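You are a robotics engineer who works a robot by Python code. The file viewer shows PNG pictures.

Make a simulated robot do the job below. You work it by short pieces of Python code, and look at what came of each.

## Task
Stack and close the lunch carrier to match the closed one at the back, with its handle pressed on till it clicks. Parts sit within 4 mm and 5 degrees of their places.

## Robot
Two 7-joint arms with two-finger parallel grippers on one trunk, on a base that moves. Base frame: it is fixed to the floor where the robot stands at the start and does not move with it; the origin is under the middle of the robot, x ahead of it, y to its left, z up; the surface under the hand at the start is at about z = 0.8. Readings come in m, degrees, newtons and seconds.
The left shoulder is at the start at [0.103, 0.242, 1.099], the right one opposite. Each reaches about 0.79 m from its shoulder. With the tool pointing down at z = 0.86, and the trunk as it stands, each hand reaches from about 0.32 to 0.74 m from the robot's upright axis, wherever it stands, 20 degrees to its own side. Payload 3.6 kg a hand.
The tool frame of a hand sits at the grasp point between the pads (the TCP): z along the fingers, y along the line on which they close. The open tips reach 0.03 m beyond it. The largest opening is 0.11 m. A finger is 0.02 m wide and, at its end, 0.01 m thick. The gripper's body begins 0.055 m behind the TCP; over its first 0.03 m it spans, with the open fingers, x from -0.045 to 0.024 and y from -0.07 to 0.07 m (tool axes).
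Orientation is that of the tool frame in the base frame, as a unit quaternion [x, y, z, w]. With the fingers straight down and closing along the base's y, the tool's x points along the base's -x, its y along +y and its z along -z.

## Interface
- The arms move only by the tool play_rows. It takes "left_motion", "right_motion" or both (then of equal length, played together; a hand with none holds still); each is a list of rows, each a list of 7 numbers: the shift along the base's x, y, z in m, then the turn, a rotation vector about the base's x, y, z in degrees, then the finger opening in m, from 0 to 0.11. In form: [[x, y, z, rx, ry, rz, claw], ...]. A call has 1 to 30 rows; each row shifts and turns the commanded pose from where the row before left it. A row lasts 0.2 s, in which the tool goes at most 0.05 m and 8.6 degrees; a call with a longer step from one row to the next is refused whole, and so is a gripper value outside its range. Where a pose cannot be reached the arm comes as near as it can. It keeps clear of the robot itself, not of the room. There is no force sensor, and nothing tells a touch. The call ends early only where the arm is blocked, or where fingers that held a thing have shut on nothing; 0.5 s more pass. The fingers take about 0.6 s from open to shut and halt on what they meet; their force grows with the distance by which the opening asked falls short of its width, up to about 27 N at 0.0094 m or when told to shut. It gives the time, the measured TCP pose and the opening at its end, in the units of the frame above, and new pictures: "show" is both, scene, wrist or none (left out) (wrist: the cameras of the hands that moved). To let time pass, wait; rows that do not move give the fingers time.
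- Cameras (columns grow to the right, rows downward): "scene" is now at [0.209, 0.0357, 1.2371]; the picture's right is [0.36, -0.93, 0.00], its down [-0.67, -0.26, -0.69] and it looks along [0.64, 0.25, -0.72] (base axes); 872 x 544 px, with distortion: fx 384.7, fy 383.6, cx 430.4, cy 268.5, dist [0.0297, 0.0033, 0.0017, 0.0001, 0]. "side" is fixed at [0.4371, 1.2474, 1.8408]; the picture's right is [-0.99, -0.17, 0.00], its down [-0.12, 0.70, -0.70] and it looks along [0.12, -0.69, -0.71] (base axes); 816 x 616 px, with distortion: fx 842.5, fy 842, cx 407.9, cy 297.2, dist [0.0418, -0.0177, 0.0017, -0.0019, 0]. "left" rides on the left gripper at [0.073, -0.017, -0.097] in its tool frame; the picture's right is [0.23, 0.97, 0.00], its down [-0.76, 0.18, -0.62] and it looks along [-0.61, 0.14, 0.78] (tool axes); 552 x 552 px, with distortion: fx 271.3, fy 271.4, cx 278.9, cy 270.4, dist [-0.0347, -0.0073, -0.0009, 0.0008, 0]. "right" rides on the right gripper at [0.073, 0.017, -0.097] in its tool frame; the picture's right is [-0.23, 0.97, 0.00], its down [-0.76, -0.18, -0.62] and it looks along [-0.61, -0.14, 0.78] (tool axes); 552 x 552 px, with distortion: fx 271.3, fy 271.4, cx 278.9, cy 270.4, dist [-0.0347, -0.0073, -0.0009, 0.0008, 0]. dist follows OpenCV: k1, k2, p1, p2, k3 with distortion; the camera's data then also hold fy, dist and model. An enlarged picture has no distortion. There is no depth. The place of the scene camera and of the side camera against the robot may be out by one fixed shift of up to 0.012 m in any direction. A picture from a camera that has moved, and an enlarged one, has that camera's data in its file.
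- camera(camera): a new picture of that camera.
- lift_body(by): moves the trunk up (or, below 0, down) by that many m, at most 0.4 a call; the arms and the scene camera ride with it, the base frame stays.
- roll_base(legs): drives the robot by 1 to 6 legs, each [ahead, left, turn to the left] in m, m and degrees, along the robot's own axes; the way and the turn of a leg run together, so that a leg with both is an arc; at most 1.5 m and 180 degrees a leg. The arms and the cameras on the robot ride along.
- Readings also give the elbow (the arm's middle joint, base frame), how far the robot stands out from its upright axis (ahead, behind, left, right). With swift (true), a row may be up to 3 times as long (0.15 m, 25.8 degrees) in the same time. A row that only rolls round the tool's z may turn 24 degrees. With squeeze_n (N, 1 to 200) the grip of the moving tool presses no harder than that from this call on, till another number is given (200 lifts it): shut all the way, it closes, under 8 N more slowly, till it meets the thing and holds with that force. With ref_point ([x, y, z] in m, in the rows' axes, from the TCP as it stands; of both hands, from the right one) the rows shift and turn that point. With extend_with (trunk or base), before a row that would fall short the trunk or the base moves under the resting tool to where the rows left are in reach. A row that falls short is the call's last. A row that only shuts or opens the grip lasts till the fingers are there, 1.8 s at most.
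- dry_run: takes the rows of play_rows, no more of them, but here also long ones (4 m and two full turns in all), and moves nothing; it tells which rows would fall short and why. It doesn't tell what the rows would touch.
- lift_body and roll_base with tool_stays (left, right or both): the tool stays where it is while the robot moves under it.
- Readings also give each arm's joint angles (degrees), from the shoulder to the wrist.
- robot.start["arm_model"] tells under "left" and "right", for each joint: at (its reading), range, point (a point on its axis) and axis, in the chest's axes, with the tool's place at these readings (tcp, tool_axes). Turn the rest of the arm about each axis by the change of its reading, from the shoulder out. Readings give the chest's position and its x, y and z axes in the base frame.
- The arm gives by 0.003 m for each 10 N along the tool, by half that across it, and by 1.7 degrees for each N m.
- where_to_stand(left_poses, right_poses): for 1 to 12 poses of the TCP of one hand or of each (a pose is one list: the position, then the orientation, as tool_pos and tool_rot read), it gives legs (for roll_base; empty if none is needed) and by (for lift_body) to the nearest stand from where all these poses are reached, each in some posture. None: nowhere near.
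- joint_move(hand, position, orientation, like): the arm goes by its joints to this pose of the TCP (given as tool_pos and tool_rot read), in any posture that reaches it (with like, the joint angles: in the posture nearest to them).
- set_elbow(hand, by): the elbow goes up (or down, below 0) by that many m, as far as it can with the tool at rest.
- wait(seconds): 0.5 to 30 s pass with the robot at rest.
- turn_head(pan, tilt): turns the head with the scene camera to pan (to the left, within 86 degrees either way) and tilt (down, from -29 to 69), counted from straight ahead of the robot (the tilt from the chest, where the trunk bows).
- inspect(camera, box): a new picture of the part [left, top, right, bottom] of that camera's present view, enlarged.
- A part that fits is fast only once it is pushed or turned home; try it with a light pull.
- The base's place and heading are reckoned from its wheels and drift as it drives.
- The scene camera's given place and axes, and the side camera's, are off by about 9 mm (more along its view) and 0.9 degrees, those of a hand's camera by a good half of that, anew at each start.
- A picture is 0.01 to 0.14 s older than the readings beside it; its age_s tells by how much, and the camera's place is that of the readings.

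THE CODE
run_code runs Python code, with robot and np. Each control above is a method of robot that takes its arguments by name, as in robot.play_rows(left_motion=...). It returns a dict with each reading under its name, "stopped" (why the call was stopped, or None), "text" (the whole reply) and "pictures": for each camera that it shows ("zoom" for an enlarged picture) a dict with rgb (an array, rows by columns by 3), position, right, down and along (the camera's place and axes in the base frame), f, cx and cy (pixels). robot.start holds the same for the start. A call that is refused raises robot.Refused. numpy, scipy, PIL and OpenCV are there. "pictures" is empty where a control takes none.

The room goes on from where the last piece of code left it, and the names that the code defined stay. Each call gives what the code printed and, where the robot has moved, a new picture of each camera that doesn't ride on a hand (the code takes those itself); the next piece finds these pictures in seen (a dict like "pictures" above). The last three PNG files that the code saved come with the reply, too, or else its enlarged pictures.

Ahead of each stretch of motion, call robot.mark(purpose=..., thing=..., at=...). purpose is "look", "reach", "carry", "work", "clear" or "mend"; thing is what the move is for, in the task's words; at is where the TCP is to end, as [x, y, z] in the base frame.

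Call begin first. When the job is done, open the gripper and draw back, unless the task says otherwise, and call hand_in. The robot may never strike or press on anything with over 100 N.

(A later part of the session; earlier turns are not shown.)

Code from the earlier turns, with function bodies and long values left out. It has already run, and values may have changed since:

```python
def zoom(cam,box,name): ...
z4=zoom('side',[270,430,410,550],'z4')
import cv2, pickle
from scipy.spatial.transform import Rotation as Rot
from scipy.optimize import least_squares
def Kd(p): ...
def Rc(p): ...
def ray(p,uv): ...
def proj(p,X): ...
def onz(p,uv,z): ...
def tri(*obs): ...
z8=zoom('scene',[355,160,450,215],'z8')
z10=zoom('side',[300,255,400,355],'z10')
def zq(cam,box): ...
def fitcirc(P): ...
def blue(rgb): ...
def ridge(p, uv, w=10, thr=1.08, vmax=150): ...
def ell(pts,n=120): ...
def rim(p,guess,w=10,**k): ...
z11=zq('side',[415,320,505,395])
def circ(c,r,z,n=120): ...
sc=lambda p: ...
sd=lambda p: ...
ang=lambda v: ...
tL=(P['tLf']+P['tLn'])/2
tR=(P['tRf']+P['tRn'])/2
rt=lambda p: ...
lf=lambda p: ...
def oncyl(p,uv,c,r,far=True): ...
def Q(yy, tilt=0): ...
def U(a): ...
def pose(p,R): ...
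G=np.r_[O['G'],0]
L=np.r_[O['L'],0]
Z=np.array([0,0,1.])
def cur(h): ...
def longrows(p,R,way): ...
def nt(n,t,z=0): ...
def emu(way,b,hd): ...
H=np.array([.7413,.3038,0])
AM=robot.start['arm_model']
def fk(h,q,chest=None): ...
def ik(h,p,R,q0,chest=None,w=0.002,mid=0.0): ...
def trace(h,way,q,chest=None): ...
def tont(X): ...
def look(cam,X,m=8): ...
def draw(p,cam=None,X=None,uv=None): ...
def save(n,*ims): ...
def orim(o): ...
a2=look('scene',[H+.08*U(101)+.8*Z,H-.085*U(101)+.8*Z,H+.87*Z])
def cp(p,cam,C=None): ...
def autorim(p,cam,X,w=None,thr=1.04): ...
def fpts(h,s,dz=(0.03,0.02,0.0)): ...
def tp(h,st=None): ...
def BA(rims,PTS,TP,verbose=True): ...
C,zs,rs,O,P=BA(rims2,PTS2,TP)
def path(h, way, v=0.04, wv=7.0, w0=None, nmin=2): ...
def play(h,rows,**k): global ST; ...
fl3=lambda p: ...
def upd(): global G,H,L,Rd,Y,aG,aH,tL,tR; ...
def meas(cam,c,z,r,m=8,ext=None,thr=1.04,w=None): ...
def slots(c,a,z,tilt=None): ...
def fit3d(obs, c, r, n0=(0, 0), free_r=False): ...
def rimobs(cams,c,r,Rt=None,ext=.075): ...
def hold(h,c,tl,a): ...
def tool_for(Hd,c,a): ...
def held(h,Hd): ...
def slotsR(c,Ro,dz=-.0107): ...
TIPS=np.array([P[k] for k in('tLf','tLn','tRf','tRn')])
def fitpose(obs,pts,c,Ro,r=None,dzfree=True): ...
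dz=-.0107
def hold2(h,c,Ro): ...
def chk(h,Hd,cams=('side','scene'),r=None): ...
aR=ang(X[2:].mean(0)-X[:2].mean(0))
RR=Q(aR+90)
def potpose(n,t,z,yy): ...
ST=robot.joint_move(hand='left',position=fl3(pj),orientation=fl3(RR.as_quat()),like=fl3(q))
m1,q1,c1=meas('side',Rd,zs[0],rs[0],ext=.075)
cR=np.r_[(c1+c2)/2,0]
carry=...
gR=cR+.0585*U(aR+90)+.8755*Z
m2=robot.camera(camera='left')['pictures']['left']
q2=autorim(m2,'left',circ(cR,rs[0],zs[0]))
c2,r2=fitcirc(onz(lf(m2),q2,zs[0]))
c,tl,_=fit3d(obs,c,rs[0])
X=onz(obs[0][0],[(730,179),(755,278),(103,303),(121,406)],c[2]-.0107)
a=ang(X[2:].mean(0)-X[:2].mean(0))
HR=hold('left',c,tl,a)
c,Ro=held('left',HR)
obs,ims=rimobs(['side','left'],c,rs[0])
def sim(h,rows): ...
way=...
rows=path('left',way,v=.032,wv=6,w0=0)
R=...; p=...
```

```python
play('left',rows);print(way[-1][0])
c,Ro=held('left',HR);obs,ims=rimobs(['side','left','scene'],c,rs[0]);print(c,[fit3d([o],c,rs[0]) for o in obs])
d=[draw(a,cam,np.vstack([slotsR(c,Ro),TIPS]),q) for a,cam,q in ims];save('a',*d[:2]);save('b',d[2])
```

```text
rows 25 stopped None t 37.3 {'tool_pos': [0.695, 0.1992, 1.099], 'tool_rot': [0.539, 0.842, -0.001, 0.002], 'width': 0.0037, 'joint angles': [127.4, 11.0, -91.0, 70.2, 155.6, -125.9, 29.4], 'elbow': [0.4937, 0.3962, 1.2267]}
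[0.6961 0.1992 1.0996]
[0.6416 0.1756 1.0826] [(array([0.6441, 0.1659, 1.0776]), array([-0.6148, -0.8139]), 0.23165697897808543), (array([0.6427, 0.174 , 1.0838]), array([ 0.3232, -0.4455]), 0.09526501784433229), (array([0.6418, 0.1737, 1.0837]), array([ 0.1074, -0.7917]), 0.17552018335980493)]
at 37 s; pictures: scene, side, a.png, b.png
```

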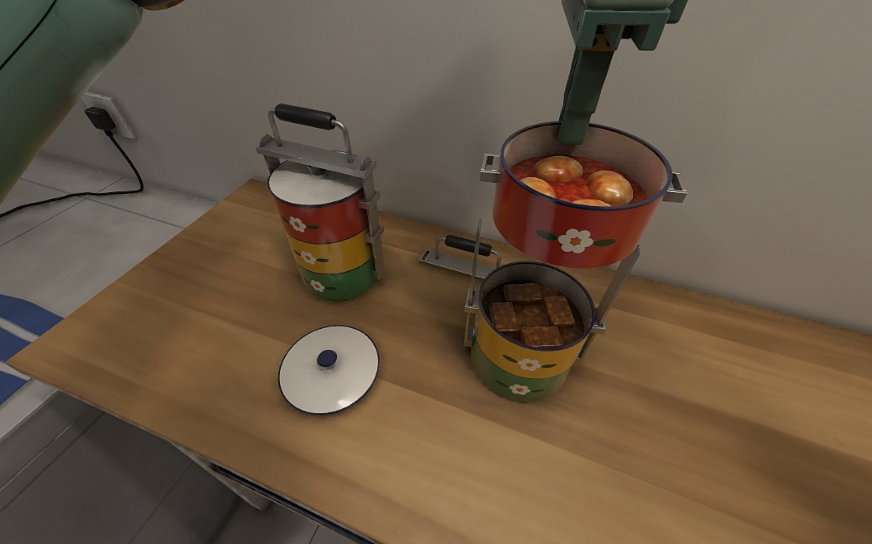

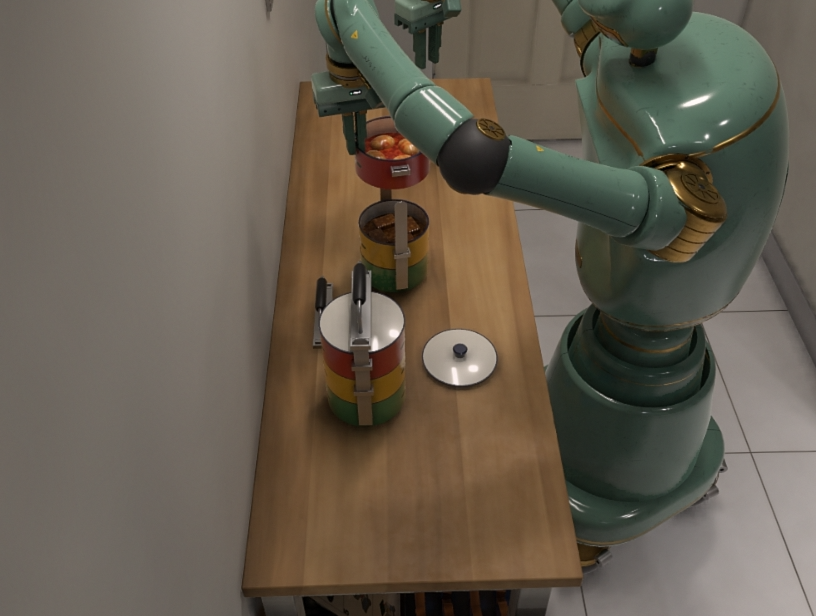

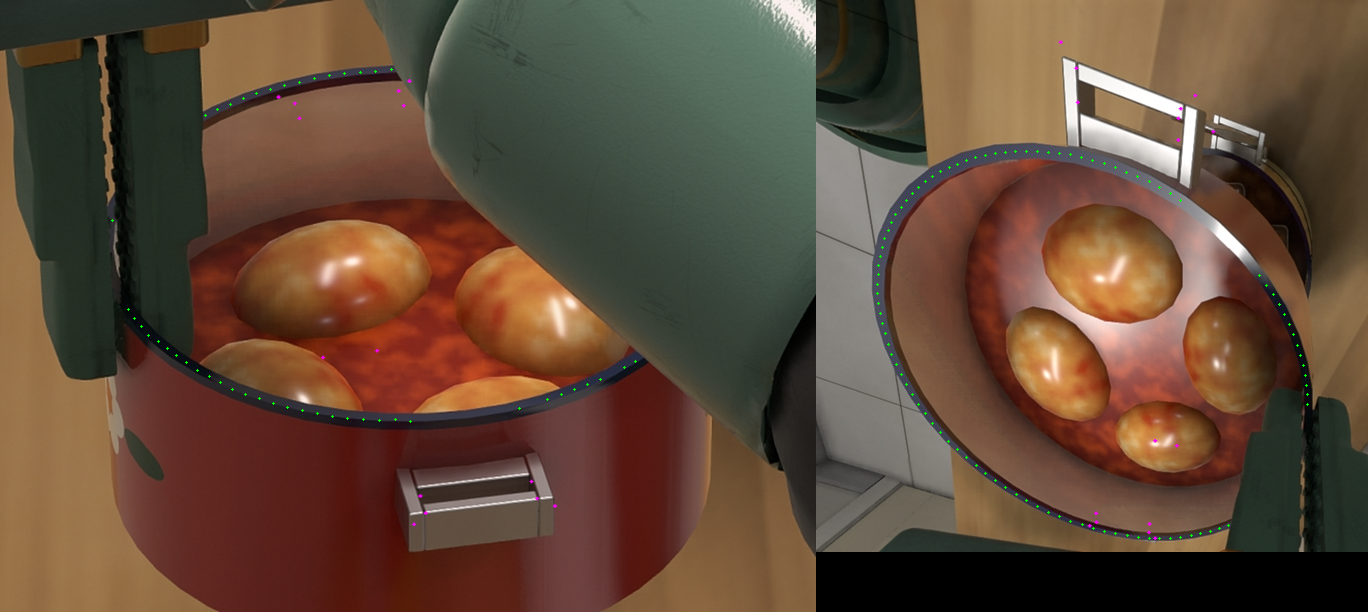

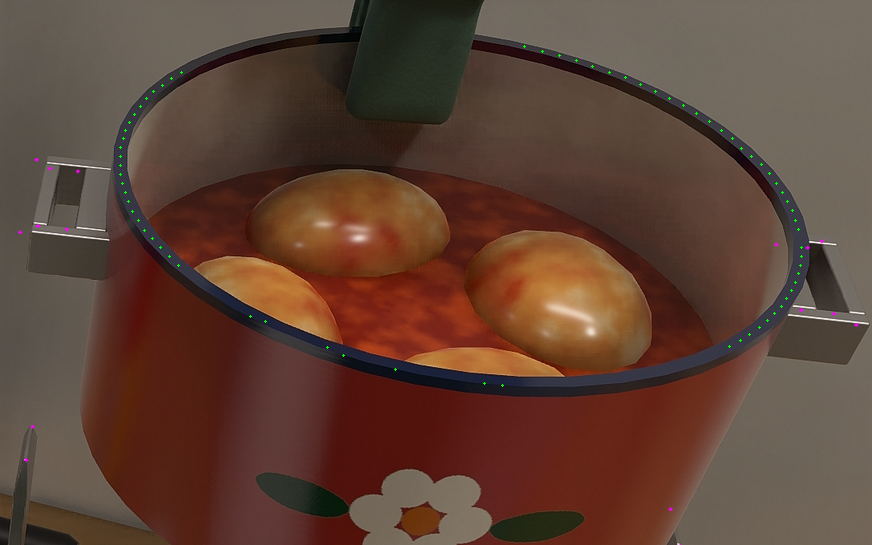

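```python
ps,pr_,pc=[cp(a,cam) for a,cam,_ in ims]
pts=[(pc,(48,156),(-.0727,.0133,dz)),(pc,(31,230),(-.0727,-.0133,dz)),(pc,(833,238),(.0727,.0133,dz)),(pc,(869,323),(.0727,-.0133,dz)),(ps,(409,516),(-.0727,.0133,dz)),(ps,(553,500),(-.0727,-.0133,dz))]
c,Ro=fitpose([obs[0],obs[2]],pts,c,Ro,rs[0]);HR=hold2('left',c,Ro)
pe,Re=tool_for(HR,G+1.036*Z,aG-180);play('left',path('left',[(pe,Re,0)],v=.02,w0=0));print(pe,Re.as_quat())
c,Ro=held('left',HR);obs,ims=rimobs(['side','left','scene'],c,rs[0]);print(c,ang(Ro.apply([1,0,0])),fit3d([obs[0],obs[2]],c,rs[0]))
d=[draw(a,cam,np.vstack([TIPS*[1,1,0]+(c[2]-.0107)*Z]),q) for a,cam,q in ims];save('a',*d[:2]);save('b',d[2])
```

```text
centre [0.6422 0.1739 1.0834] yaw -68.66 up [-0.0135  0.0016  0.9999] extra [-0.0002 -0.0002] max res 1.47
rows 5 stopped None t 38.8 {'tool_pos': [0.6961, 0.2001, 1.0515], 'tool_rot': [0.538, 0.843, -0.006, -0.004], 'width': 0.0037, 'joint angles': [121.9, 12.8, -90.9, 74.8, 148.9, -121.1, 28.6], 'elbow': [0.4997, 0.4103, 1.1949]}
[0.6956 0.2011 1.051 ] [ 0.5374  0.8433 -0.004  -0.0041]
[0.6432 0.1747 1.0367] -68.4946324106226 (array([0.6432, 0.1757, 1.0366]), array([-0.0661,  0.05  ]), 0.24455246154177823)
at 39 s; pictures: scene, side, a.png, b.png
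```

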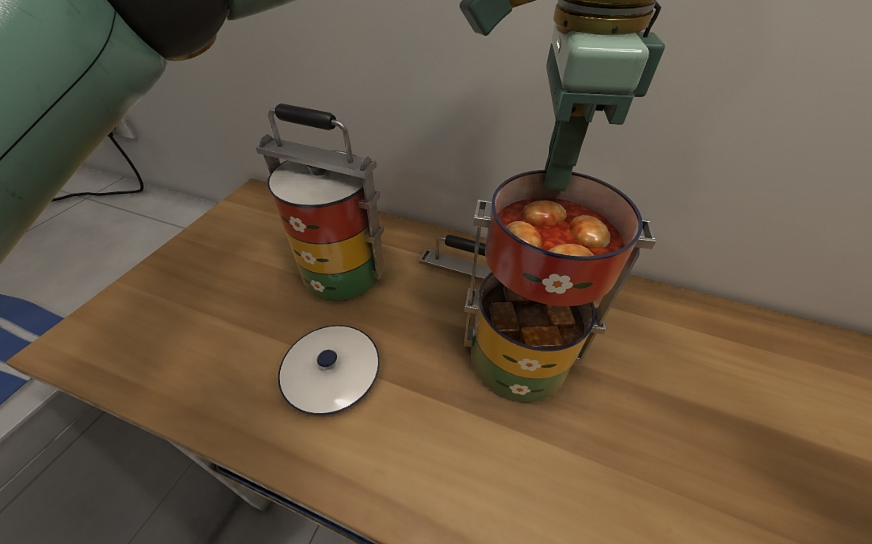

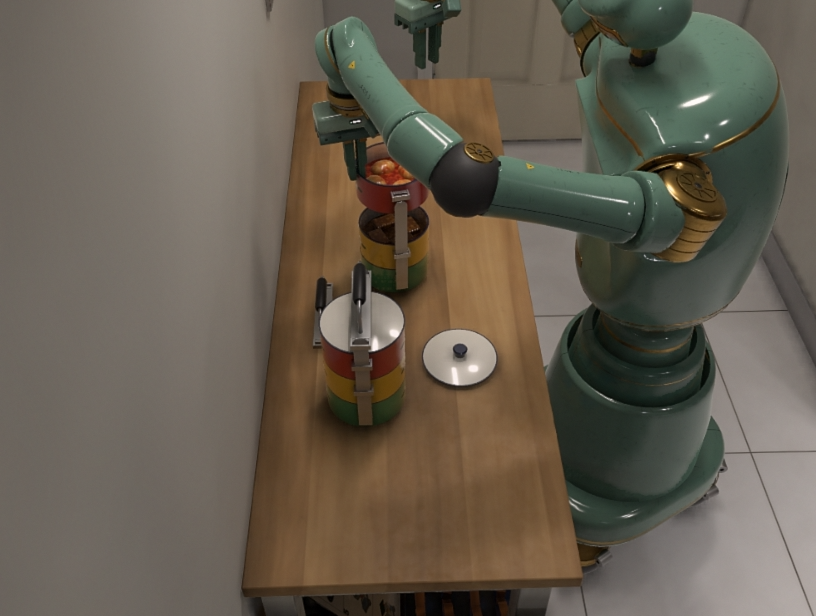

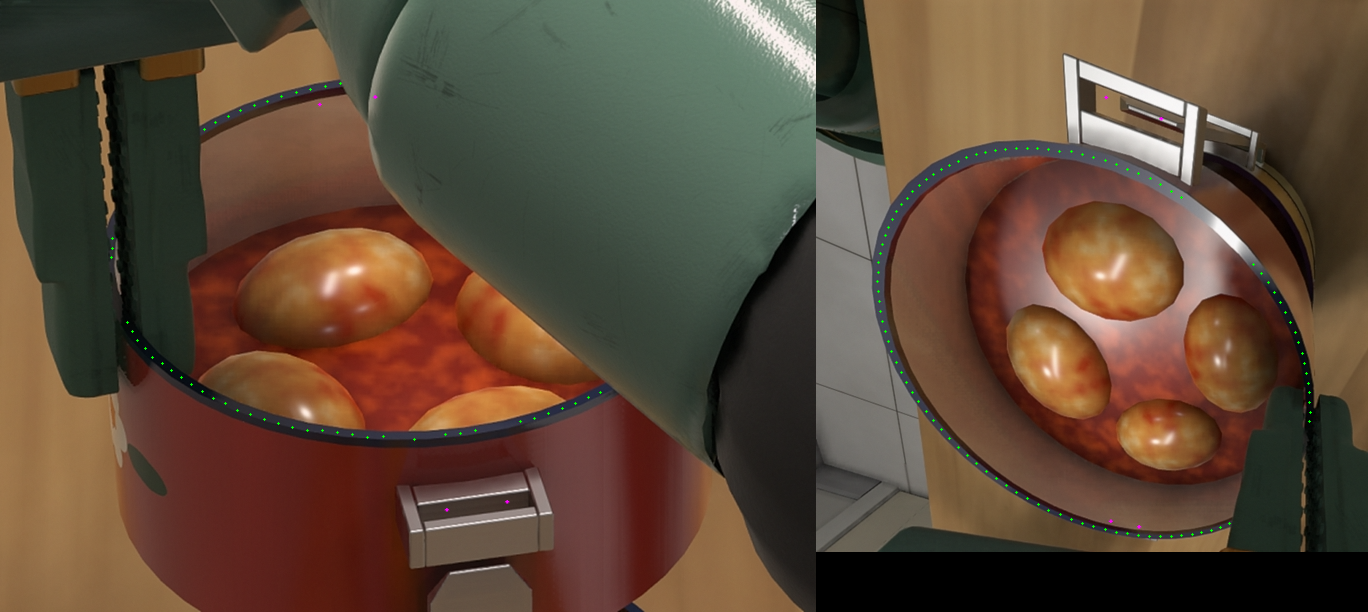

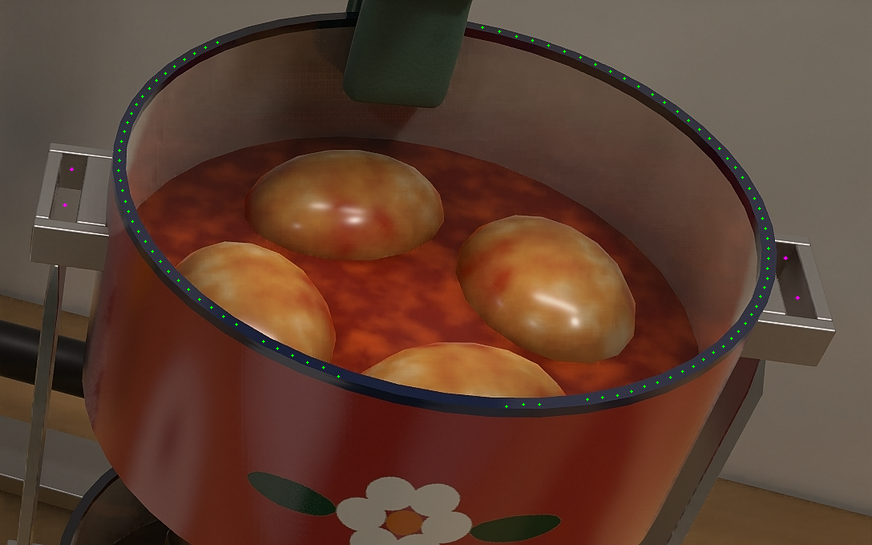

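```python
play('left',[[-.0001,0,-d,0,0,0,0] for d in(.004,.006,.007,.007)])
f=chk('left',HR)
if abs(f[0][2]-1.0126)<.002 and np.abs(f[1]).max()<1.2:
    play('left',[[0,0,-d,0,0,0,0] for d in(.008,.013,.012,.006,.004)])
    f=chk('left',HR)
```

```text
rows 4 stopped None t 39.8 {'tool_pos': [0.696, 0.1994, 1.027], 'tool_rot': [0.538, 0.843, -0.006, -0.004], 'width': 0.0037, 'joint angles': [119.2, 13.5, -91.0, 77.2, 145.1, -118.5, 28.4], 'elbow': [0.5036, 0.4123, 1.182]}
by hand [0.6431 0.174  1.0122] seen (array([0.6426, 0.1752, 1.0128]), array([-0.1427, -0.0077]), 0.21888659670110844)
rows 5 stopped None t 41.3 {'tool_pos': [0.6962, 0.2004, 0.9846], 'tool_rot': [0.538, 0.843, -0.006, -0.004], 'width': 0.0037, 'joint angles': [114.2, 14.5, -91.3, 80.1, 138.5, -114.3, 27.5], 'elbow': [0.5106, 0.4212, 1.1553]}
by hand [0.6433 0.175  0.9698] seen (array([0.6426, 0.1754, 0.9704]), array([-0.0993,  0.0343]), 0.1479672384628504)
at 41 s; pictures: scene, side, a.png
```

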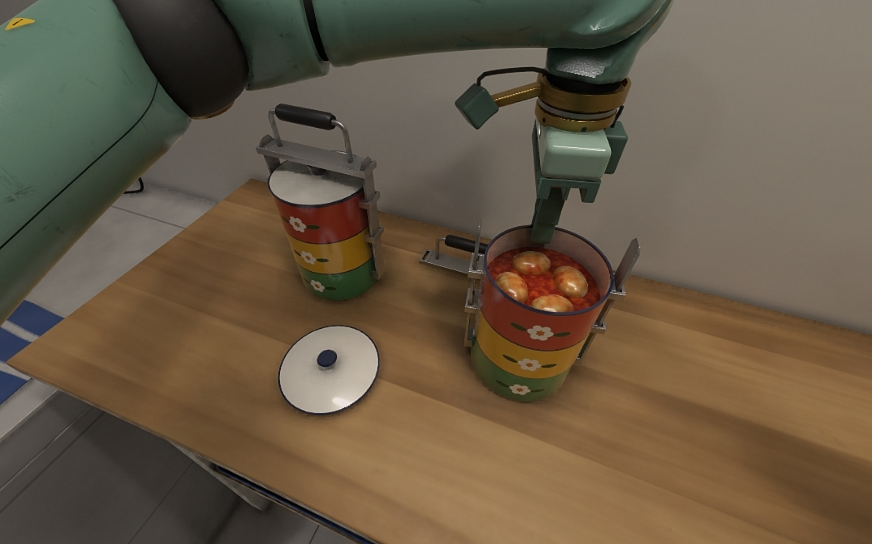

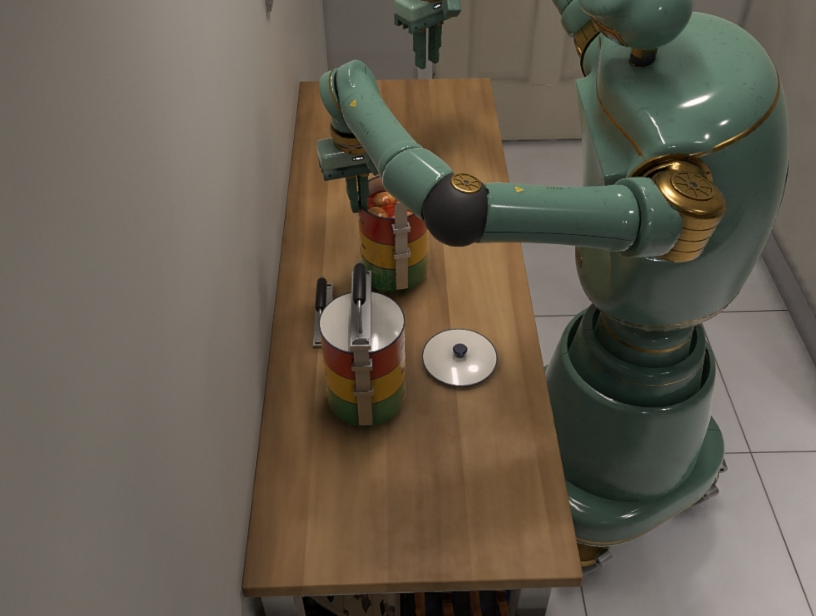

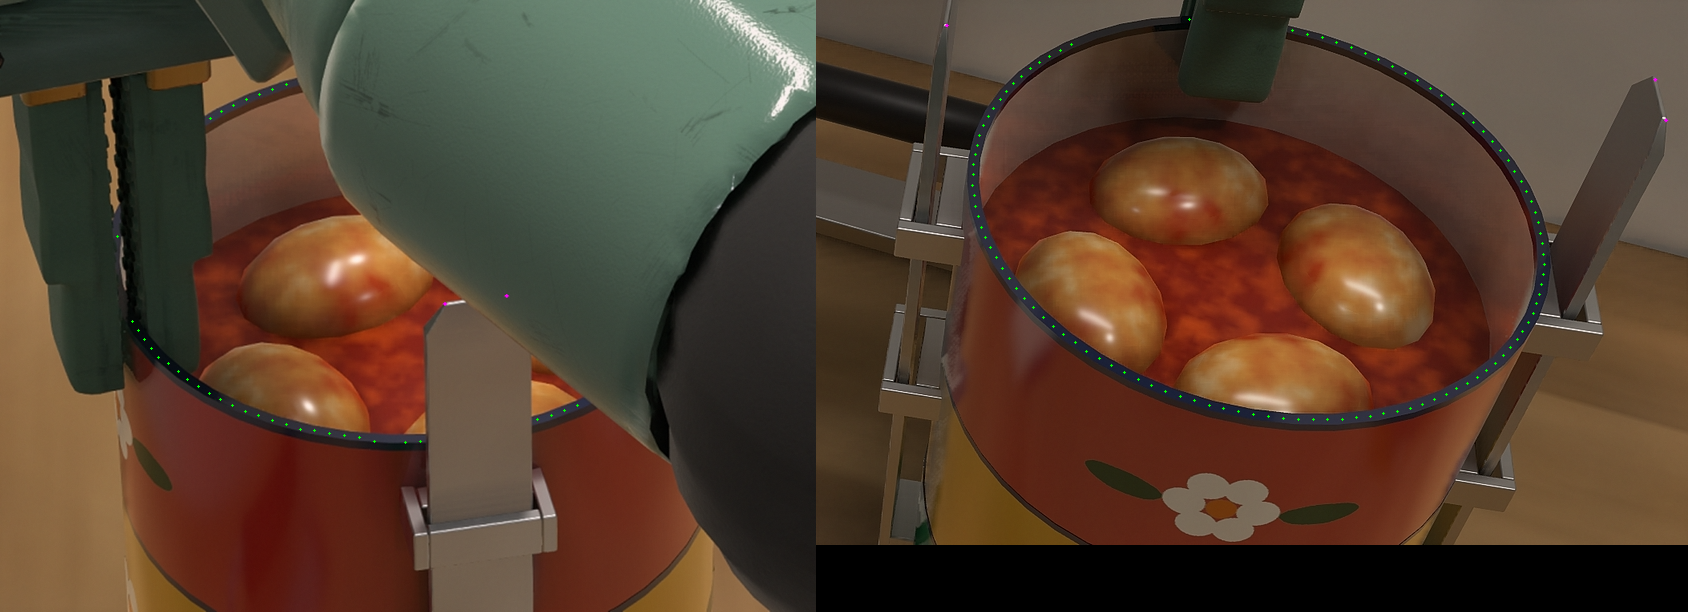

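```python
print('knob base',oncyl(sd(z11),(408,310),O['L'],.009,False),'widest',oncyl(sd(z11),(409,282),O['L'],.0118,False))
m1,q1,c1=meas('scene',L,zs[1],rs[1]);m1,q1,c1=meas('side',L,zs[1],rs[1])
p,R=cur('left');RL=Q(22);gL=L+.8445*Z
rows=path('left',[(p+.09*Z,R,.02),(nt(.57,.12,1.075),RL,.04),(L+1.02*Z,RL,.04),(gL+.03*Z,RL,.04)],w0=.02)
print([ (tont(a)[0].round(3).tolist()) for a,_ in sim('left',rows)],robot.dry_run(left_motion=rows)['text'])
robot.mark(purpose='clear',thing='red pot of the lunch carrier',at=fl3(p))
play('left',[[0,0,0,0,0,0,.02]])
robot.mark(purpose='reach',thing='lid of the lunch carrier',at=fl3(gL))
play('left',rows)
m2,q2,c2=meas('left',L,zs[1],rs[1]);m3,q3,c3=meas('scene',L,zs[1],rs[1])
save('b',draw(m2,'left',P['knob'],q2),draw(m3,'scene',P['knob'],q3))
obs,ims=rimobs(('side','scene'),G+.9704*Z,rs[0]);fR=fit3d(obs,G+.9704*Z,rs[0]);print(fR);save('a',*[draw(a,cam,TIPS,q) for a,cam,q in ims])
```

```text
knob base [0.499  0.3721 0.814 ] widest [0.4989 0.3749 0.8256]
scene 120 [0.5007 0.3634] 0.0597
side 117 [0.5007 0.3633] 0.0598
[[0.721, 0.064, 0.996], [0.716, 0.066, 1.027], [0.695, 0.074, 1.059], [0.662, 0.086, 1.074], [0.625, 0.101, 1.074], [0.594, 0.124, 1.07], [0.573, 0.156, 1.06], [0.565, 0.192, 1.047], [0.563, 0.223, 1.024], [0.562, 0.243, 0.991], [0.561, 0.254, 0.953], [0.561, 0.26, 0.914], [0.561, 0.261, 0.884], [0.561, 0.261, 0.874]] every row is in reach
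rows 1 stopped None t 41.8 {'tool_pos': [0.6967, 0.2011, 0.9846], 'tool_rot': [0.538, 0.843, -0.004, -0.003], 'width': 0.0196, 'joint angles': [114.1, 14.7, -91.3, 80.4, 138.3, -114.2, 27.6], 'elbow': [0.5098, 0.4211, 1.159]}
rows 14 stopped None t 45.1 {'tool_pos': [0.4997, 0.3641, 0.8741], 'tool_rot': [0.558, 0.83, 0.001, -0.003], 'width': 0.0401, 'joint angles': [99.5, 61.8, -93.6, 134.3, 116.8, -104.7, 27.0], 'elbow': [0.338, 0.6025, 1.088]}
left 85 [0.5008 0.3645] 0.0598
scene 97 [0.5007 0.3633] 0.0598
(array([0.6424, 0.1754, 0.9702]), array([-0.1952, -0.1539]), 0.16995975994366433)
at 45 s; pictures: scene, side, b.png, a.png
```

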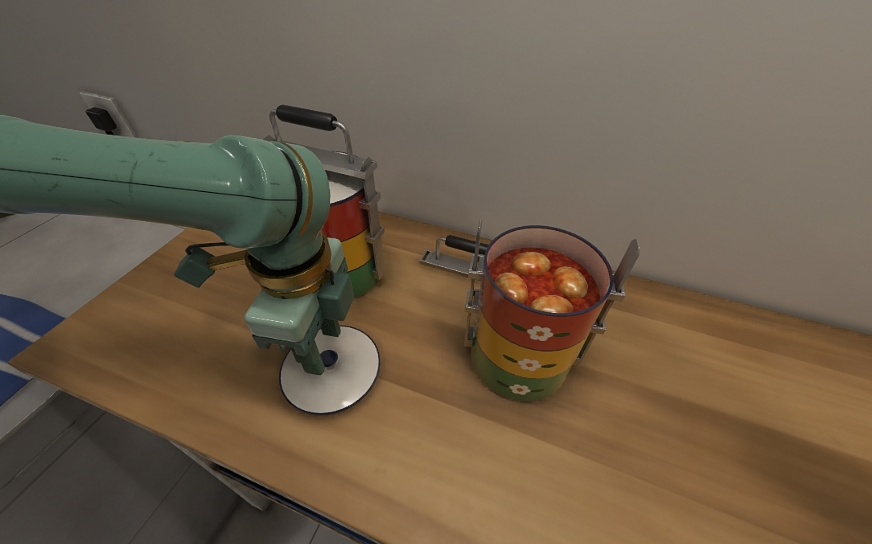

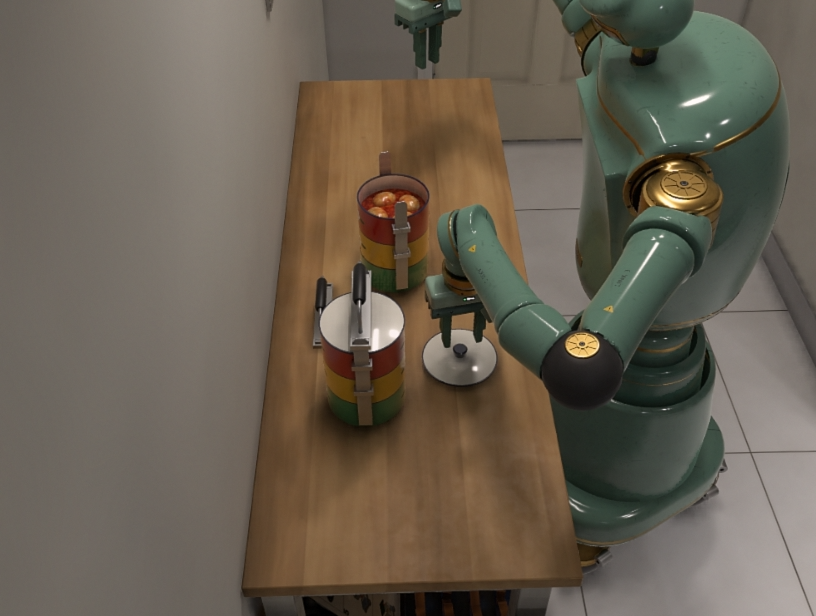

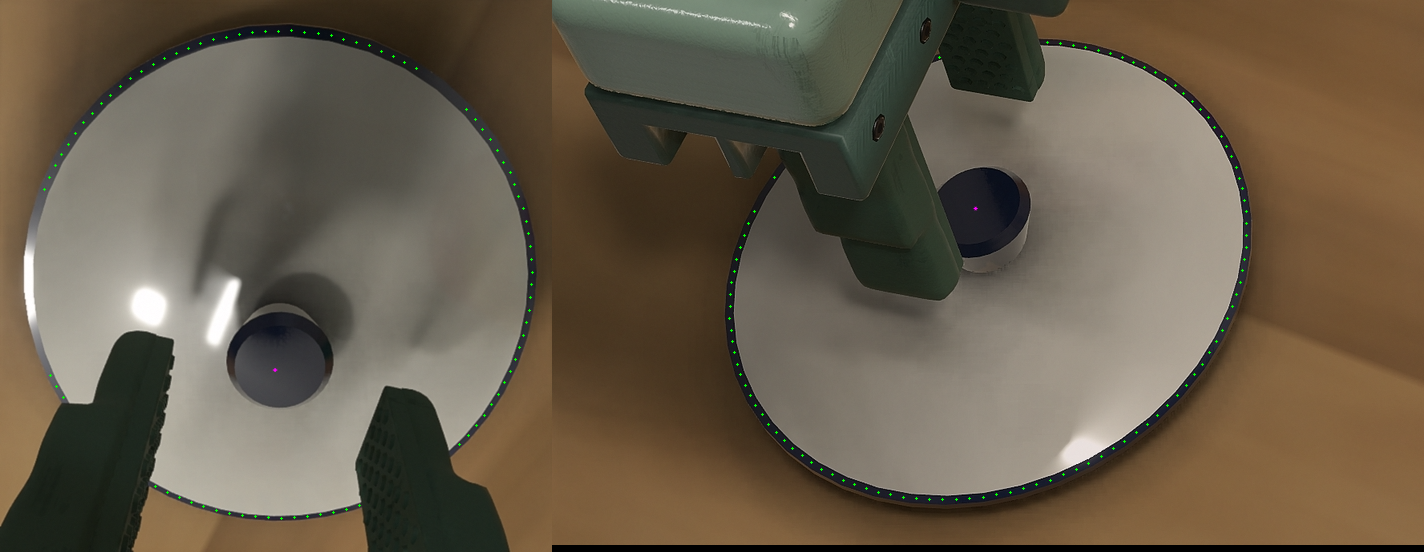

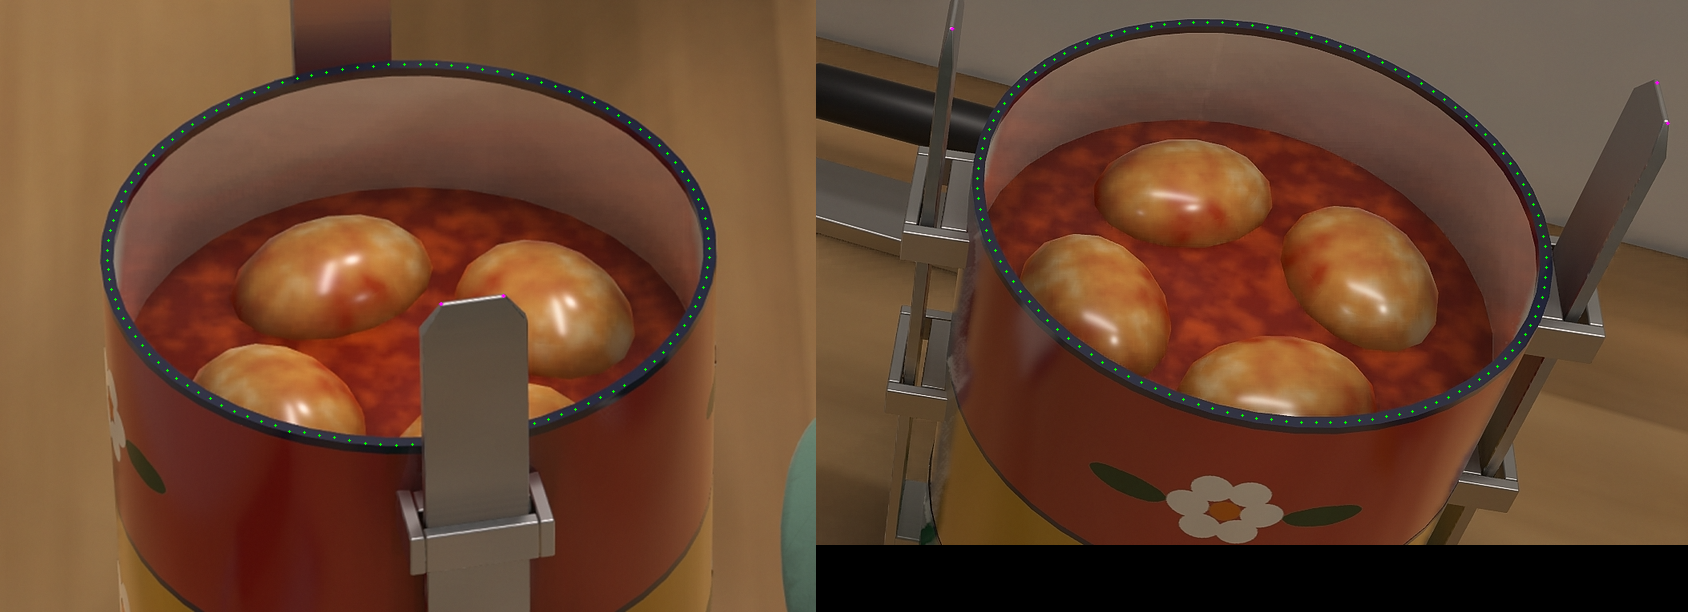

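```python
gL=np.array([.5005,.3638,.8462])
play('left',path('left',[(gL,RL,.034)],v=.025)+[[0,0,0,0,0,0,0]])
c=L+zs[1]*Z;obs,ims=rimobs(('side','scene'),c,rs[1],ext=.06);f=fit3d(obs,c,rs[1]);print(f)
if .017<ST['left_width']<.026:
    HL=hold('left',f[0],f[1],0);Gc=np.r_[fR[0][:2],0]
    robot.mark(purpose='carry',thing='lid of the lunch carrier',at=fl3(tool_for(HL,Gc+.9728*Z,0)[0]))
    way=[(*tool_for(HL,x,0),0) for x in [nt(.558,.255,.90),nt(.56,.15,1.04),Gc+1.045*Z,Gc+1.022*Z]]
    rows=path('left',way,v=.036,w0=0)
    print([(tont(a+R.apply(HL[0]))[0].round(3).tolist()) for a,R in sim('left',rows)])
    dr=robot.dry_run(left_motion=rows)['text'];print(dr)
    if 'every row' in dr:
        play('left',rows);f=chk('left',HL,r=rs[1])
```

```text
rows 4 stopped None t 46.5 {'tool_pos': [0.501, 0.3624, 0.8472], 'tool_rot': [0.557, 0.83, -0.002, 0.001], 'width': 0.0223, 'joint angles': [94.8, 61.6, -94.2, 133.2, 110.5, -101.4, 25.0], 'elbow': [0.3348, 0.5999, 1.0707]}
(array([0.4994, 0.3626, 0.8078]), array([0.0293, 0.1141]), 0.061329617305960496)
[[0.559, 0.26, 0.818], [0.559, 0.256, 0.844], [0.559, 0.249, 0.876], [0.559, 0.238, 0.907], [0.559, 0.224, 0.937], [0.559, 0.206, 0.965], [0.561, 0.186, 0.991], [0.567, 0.163, 1.014], [0.58, 0.138, 1.031], [0.599, 0.113, 1.041], [0.623, 0.09, 1.043], [0.646, 0.067, 1.04], [0.662, 0.051, 1.03], [0.664, 0.05, 1.022]]
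every row is in reach
rows 14 stopped None t 49.8 {'tool_pos': [0.6436, 0.1757, 1.0623], 'tool_rot': [0.557, 0.83, -0.001, 0.003], 'width': 0.0223, 'joint angles': [124.4, 15.0, -89.1, 88.4, 150.4, -118.9, 36.2], 'elbow': [0.4931, 0.4194, 1.2103]}
by hand [0.6422 0.1759 1.0229] seen (array([0.6431, 0.1757, 1.0228]), array([-0.1249, -0.2206]), 0.19311047249285646)
at 50 s; pictures: scene, side, a.png
```

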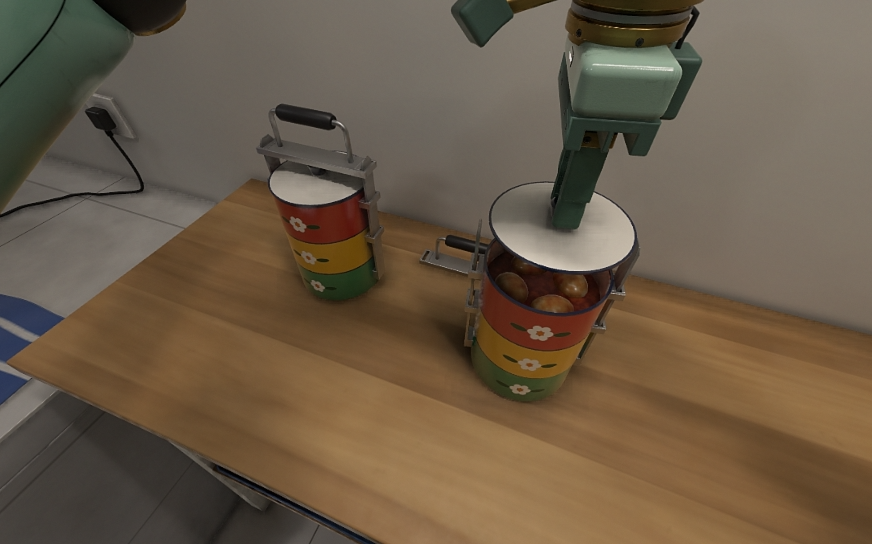

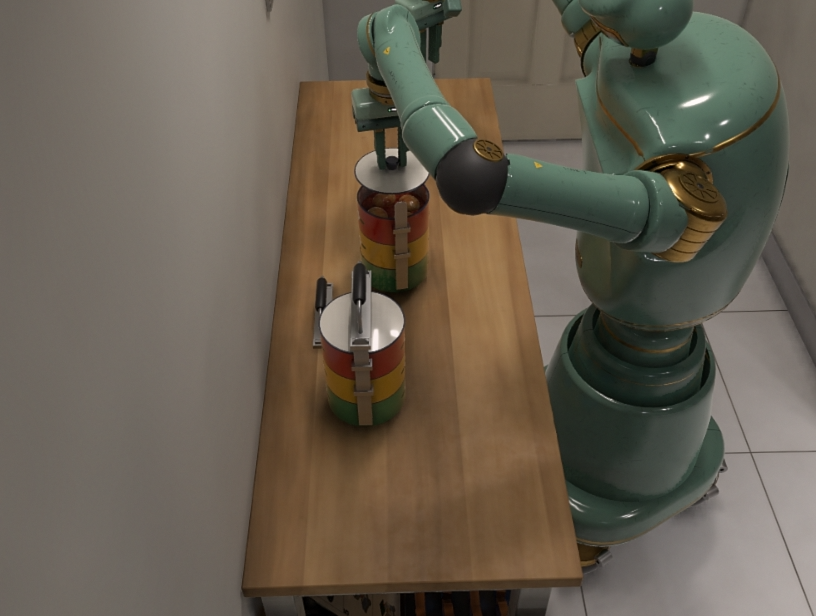

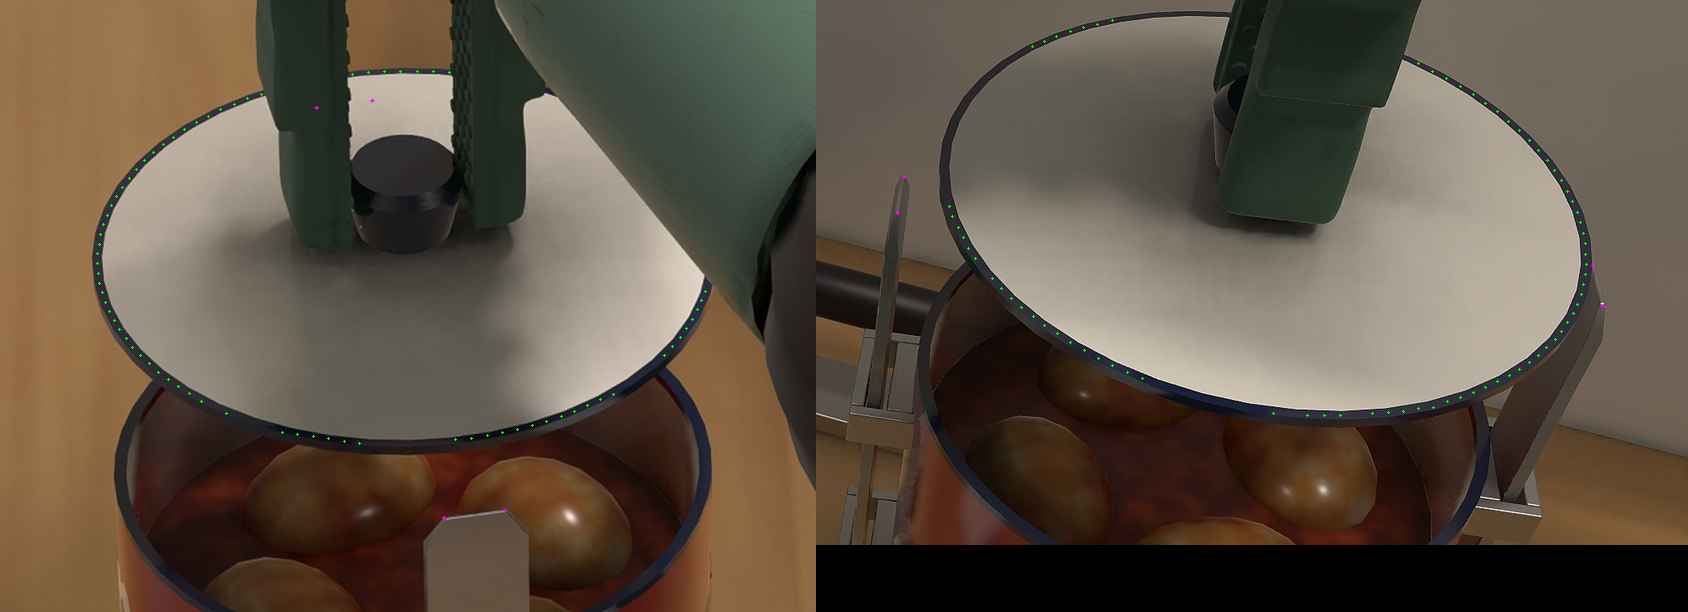

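```python
play('left',[[-.0003,-.0001,-.008,0,0,0,0],[-.0003,-.0001,-.015,0,0,0,0]]+[[0,0,-d,0,0,0,0] for d in(.014,.007,.004,.0022)])
f=chk('left',HL,r=rs[1])
obs,ims=rimobs(('side','scene'),np.r_[O['M'],zs[2]],rs[1]);print('model lid',fit3d(obs,np.r_[O['M'],zs[2]],rs[1]))
HC=np.array([P[k] for k in('hLf','hLn','hRf','hRn')])
a3=look('scene',np.vstack([HC,H+.87*Z]));a4=look('side',np.vstack([HC,H+.87*Z]))
gz=tri((sc(z8),(259,148)),(sd(z10),(224,333)),(sc(a2),(236,98)));print(gz)
GE=np.array([H+gz[0][2]*Z+s*.034*U(aH) for s in(1,-1)])
save('b',draw(a3,'scene',np.vstack([HC,GE])),draw(a4,'side',np.vstack([HC,GE])))
print('H',tont(H),'M',tont(np.r_[O['M'],0]),'G',tont(G),tont(np.array([P['mRf'],P['mRn'],tL])))
```

```text
rows 6 stopped None t 51.3 {'tool_pos': [0.6423, 0.1751, 1.0119], 'tool_rot': [0.557, 0.83, -0.001, 0.003], 'width': 0.0223, 'joint angles': [118.4, 16.3, -89.9, 93.0, 142.1, -114.1, 36.0], 'elbow': [0.5002, 0.4288, 1.1743]}
by hand [0.6409 0.1753 0.9725] seen (array([0.642 , 0.176 , 0.9722]), array([-0.0564, -0.0362]), 0.10462474027910938)
model lid (array([0.633 , 0.4635, 0.9725]), array([-0.0692, -0.0138]), 0.12123891840888848)
(array([0.7337, 0.3415, 0.8529]), [0.0006, 0.0005, 0.0004])
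H [[0.7862 0.1602 0.    ]] M [[0.7099 0.3341 0.    ]] G [[0.6644 0.0498 0.    ]] [[0.7243 0.2616 1.0014]
 [0.6969 0.2609 1.0015]
 [0.6521 0.116  1.0106]]
at 51 s; pictures: scene, side, a.png, b.png
```

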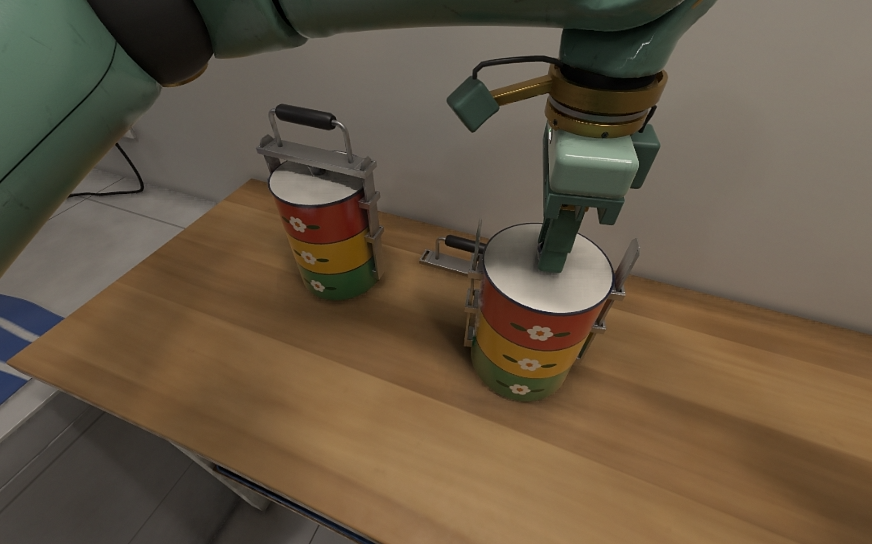

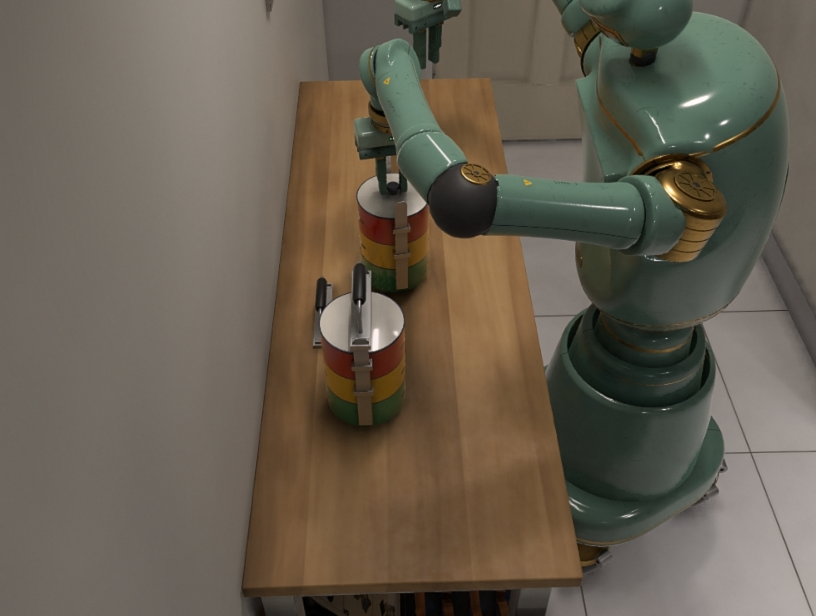

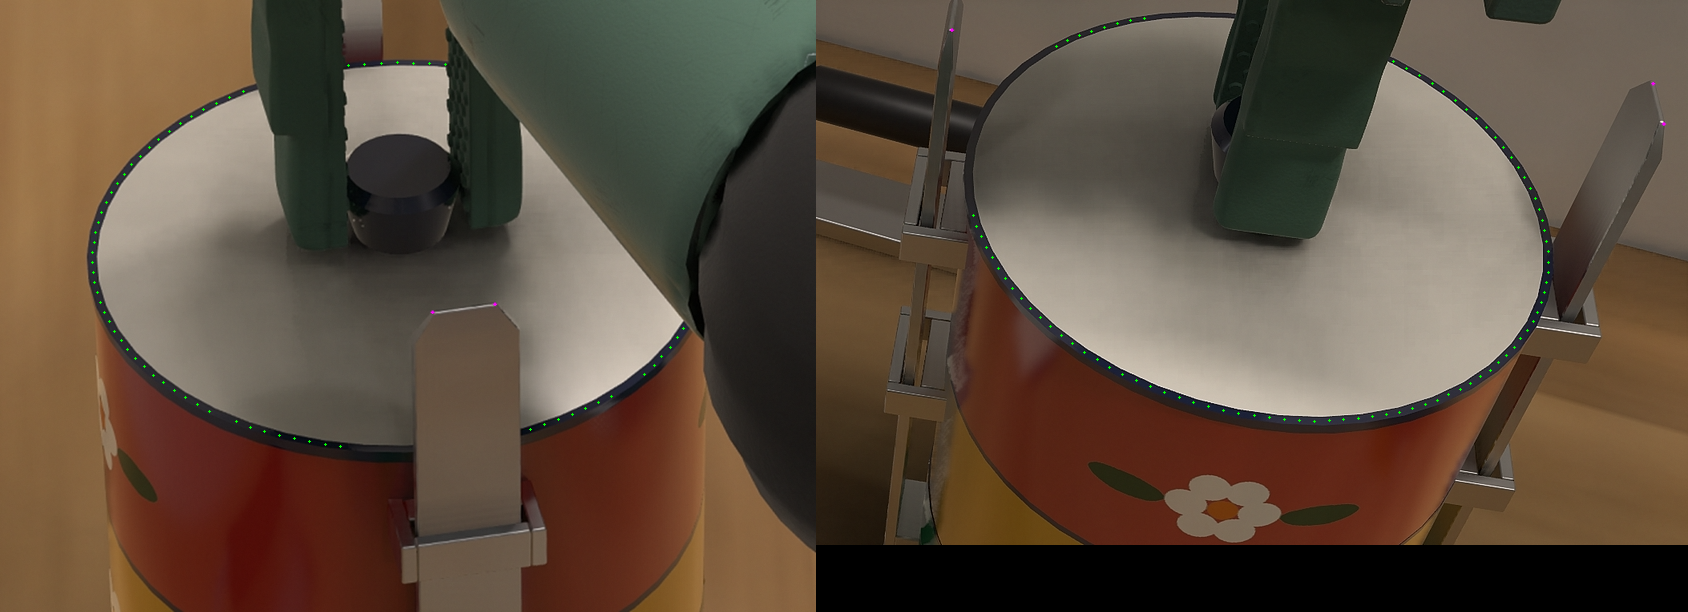

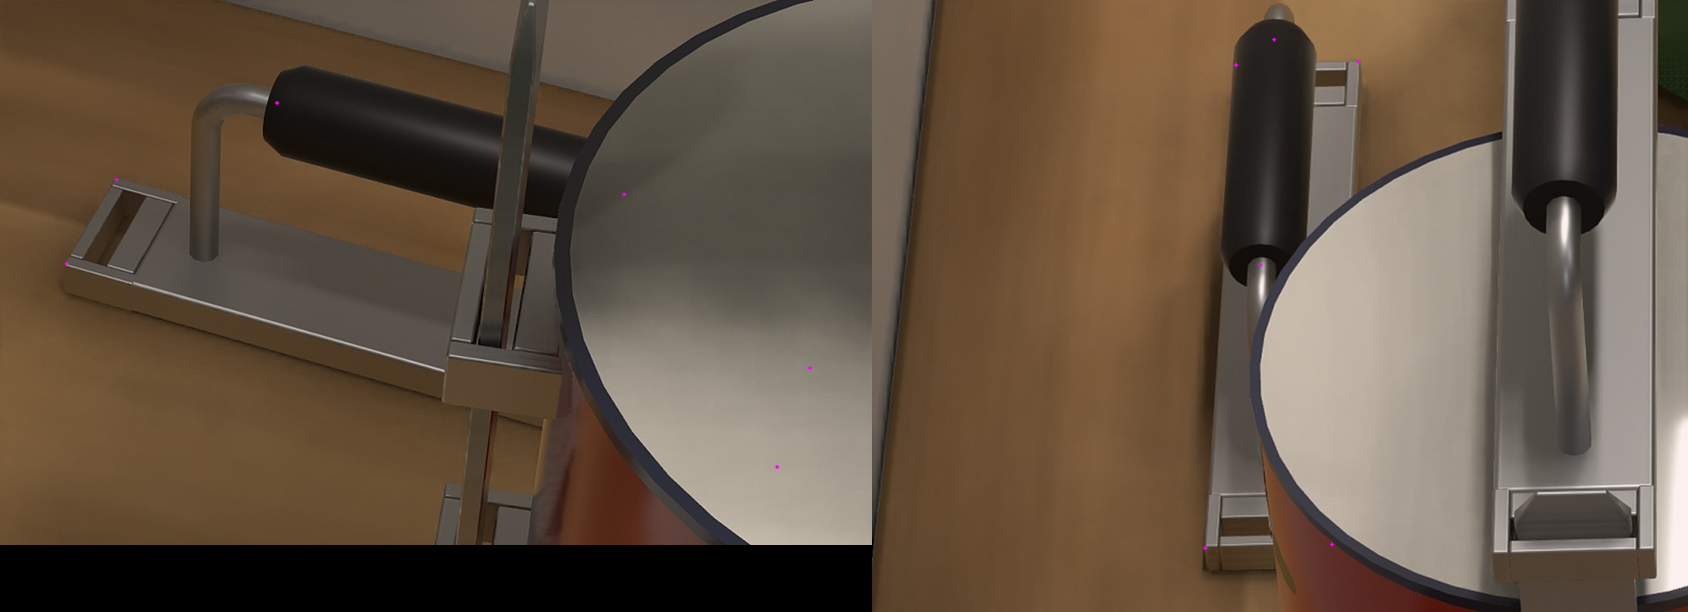

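```python
Mc=np.r_[O['M'],0];aM=ang(P['mLn']-P['mRn'])
OBS=np.array([Mc+s*U(aM)+1.0555*Z for s in np.linspace(-.035,.035,8)]+[Mc+s*U(aM)+1.049*Z for s in(-.048,.048)]+[Mc+s*U(aM)+d*U(aM+90)+1.011*Z for s in(-.07,.07) for d in(-.012,.012)]+[tL,tR])
def segd(a,b,X):
    t=np.clip((X-a)@(b-a)/((b-a)@(b-a)),0,1);return np.linalg.norm(X-a-t[:,None]*(b-a),axis=1)
def ikz(h,p,R,q0,ez):
    lo,hi=np.array(AM[h]['range']).T;Rm=R.as_matrix()
    def f(q):
        a,B,pts=fk(h,q);return np.r_[(a-p)*100,cv2.Rodrigues(B@Rm.T)[0].ravel()*20,(pts[3][2]-ez)*10]
    s=least_squares(f,q0,bounds=(lo,hi));return s.x,np.linalg.norm(s.fun)
q0=np.array(ST['left_joint angles'])
for lean in (0,10,15):
    R=Rot.from_rotvec(lean*U(aH-90),degrees=True)*Q(aH-90)
    for ez in (1.08,1.12,1.16,1.2):
        q,e=ikz('left',H+.868*Z,R,q0,ez);pts=fk('left',q)[2]
        print(lean,ez,q.round(0),round(e,2),tont(pts[5])[0],tont(pts[3])[0],'axis dist %.3f'%segd(pts[3],pts[5],OBS).min())
a5=zq('side',[340,30,520,250]);pts=fk('left',q0)[2];ax=pts[5]-pts[3];ax/=np.linalg.norm(ax);nrm=np.cross(ax,pts[5]-a5['position']);nrm/=np.linalg.norm(nrm)
X=[pts[5]-ax*s+nrm*r for s in np.arange(0,.3,.03) for r in(-.04,0,.04)]
p,R=cur('left');X2=[p+R.apply([.086,-.02,-.113])]
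save('a',draw(a5,'side',np.array(X)),draw(seen['scene'],'scene',np.array(X2+[pts[5]-ax*s-Z*r for s in np.arange(0,.3,.03) for r in(0,.04)])))
```

```text
0 1.08 [ 100.   23.  -92.   71.  121. -104.   -8.] 0.0 [0.7862 0.1602 1.058 ] [0.5742 0.3561 1.08  ] axis dist 0.045
0 1.12 [ 109.   21. -108.   71.  128.  -91.  -14.] 0.0 [0.7862 0.1602 1.058 ] [0.5761 0.3494 1.12  ] axis dist 0.058
0 1.16 [ 118.   17. -125.   71.  138.  -79.  -22.] 0.0 [0.7862 0.1602 1.058 ] [0.5754 0.3304 1.16  ] axis dist 0.076
0 1.2 [ 127.    8. -145.   71.  155.  -66.  -35.] 0.0 [0.7862 0.1602 1.058 ] [0.5707 0.2915 1.1999] axis dist 0.099
10 1.08 [ 100.   18.  -93.   68.  120. -114.   -1.] 0.0 [0.7865 0.1272 1.0551] [0.5812 0.3297 1.08  ] axis dist 0.063
10 1.12 [ 109.   16. -109.   68.  127. -101.   -8.] 0.0 [0.7865 0.1272 1.0551] [0.5825 0.3221 1.12  ] axis dist 0.076
10 1.16 [ 118.   11. -127.   68.  137.  -87.  -16.] 0.0 [0.7865 0.1272 1.0551] [0.5804 0.3013 1.16  ] axis dist 0.096
10 1.2 [ 126.    2. -147.   68.  153.  -73.  -28.] 0.02 [0.7865 0.1272 1.0551] [0.5727 0.2606 1.1976] axis dist 0.122
15 1.08 [ 100.   15.  -94.   66.  120. -119.    2.] 0.0 [0.7867 0.111  1.0515] [0.5839 0.3155 1.08  ] axis dist 0.072
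15 1.12 [ 109.   13. -111.   66.  127. -105.   -5.] 0.0 [0.7867 0.111  1.0515] [0.585 0.307 1.12 ] axis dist 0.085
15 1.16 [ 118.    8. -129.   66.  137.  -91.  -13.] 0.0 [0.7867 0.111  1.0515] [0.582  0.2846 1.16  ] axis dist 0.107
15 1.2 [ 125.   -0. -147.   66.  152.  -78.  -24.] 0.07 [0.7866 0.111  1.0516] [0.5739 0.2476 1.1927] axis dist 0.115
at 51 s; pictures: a.png
```

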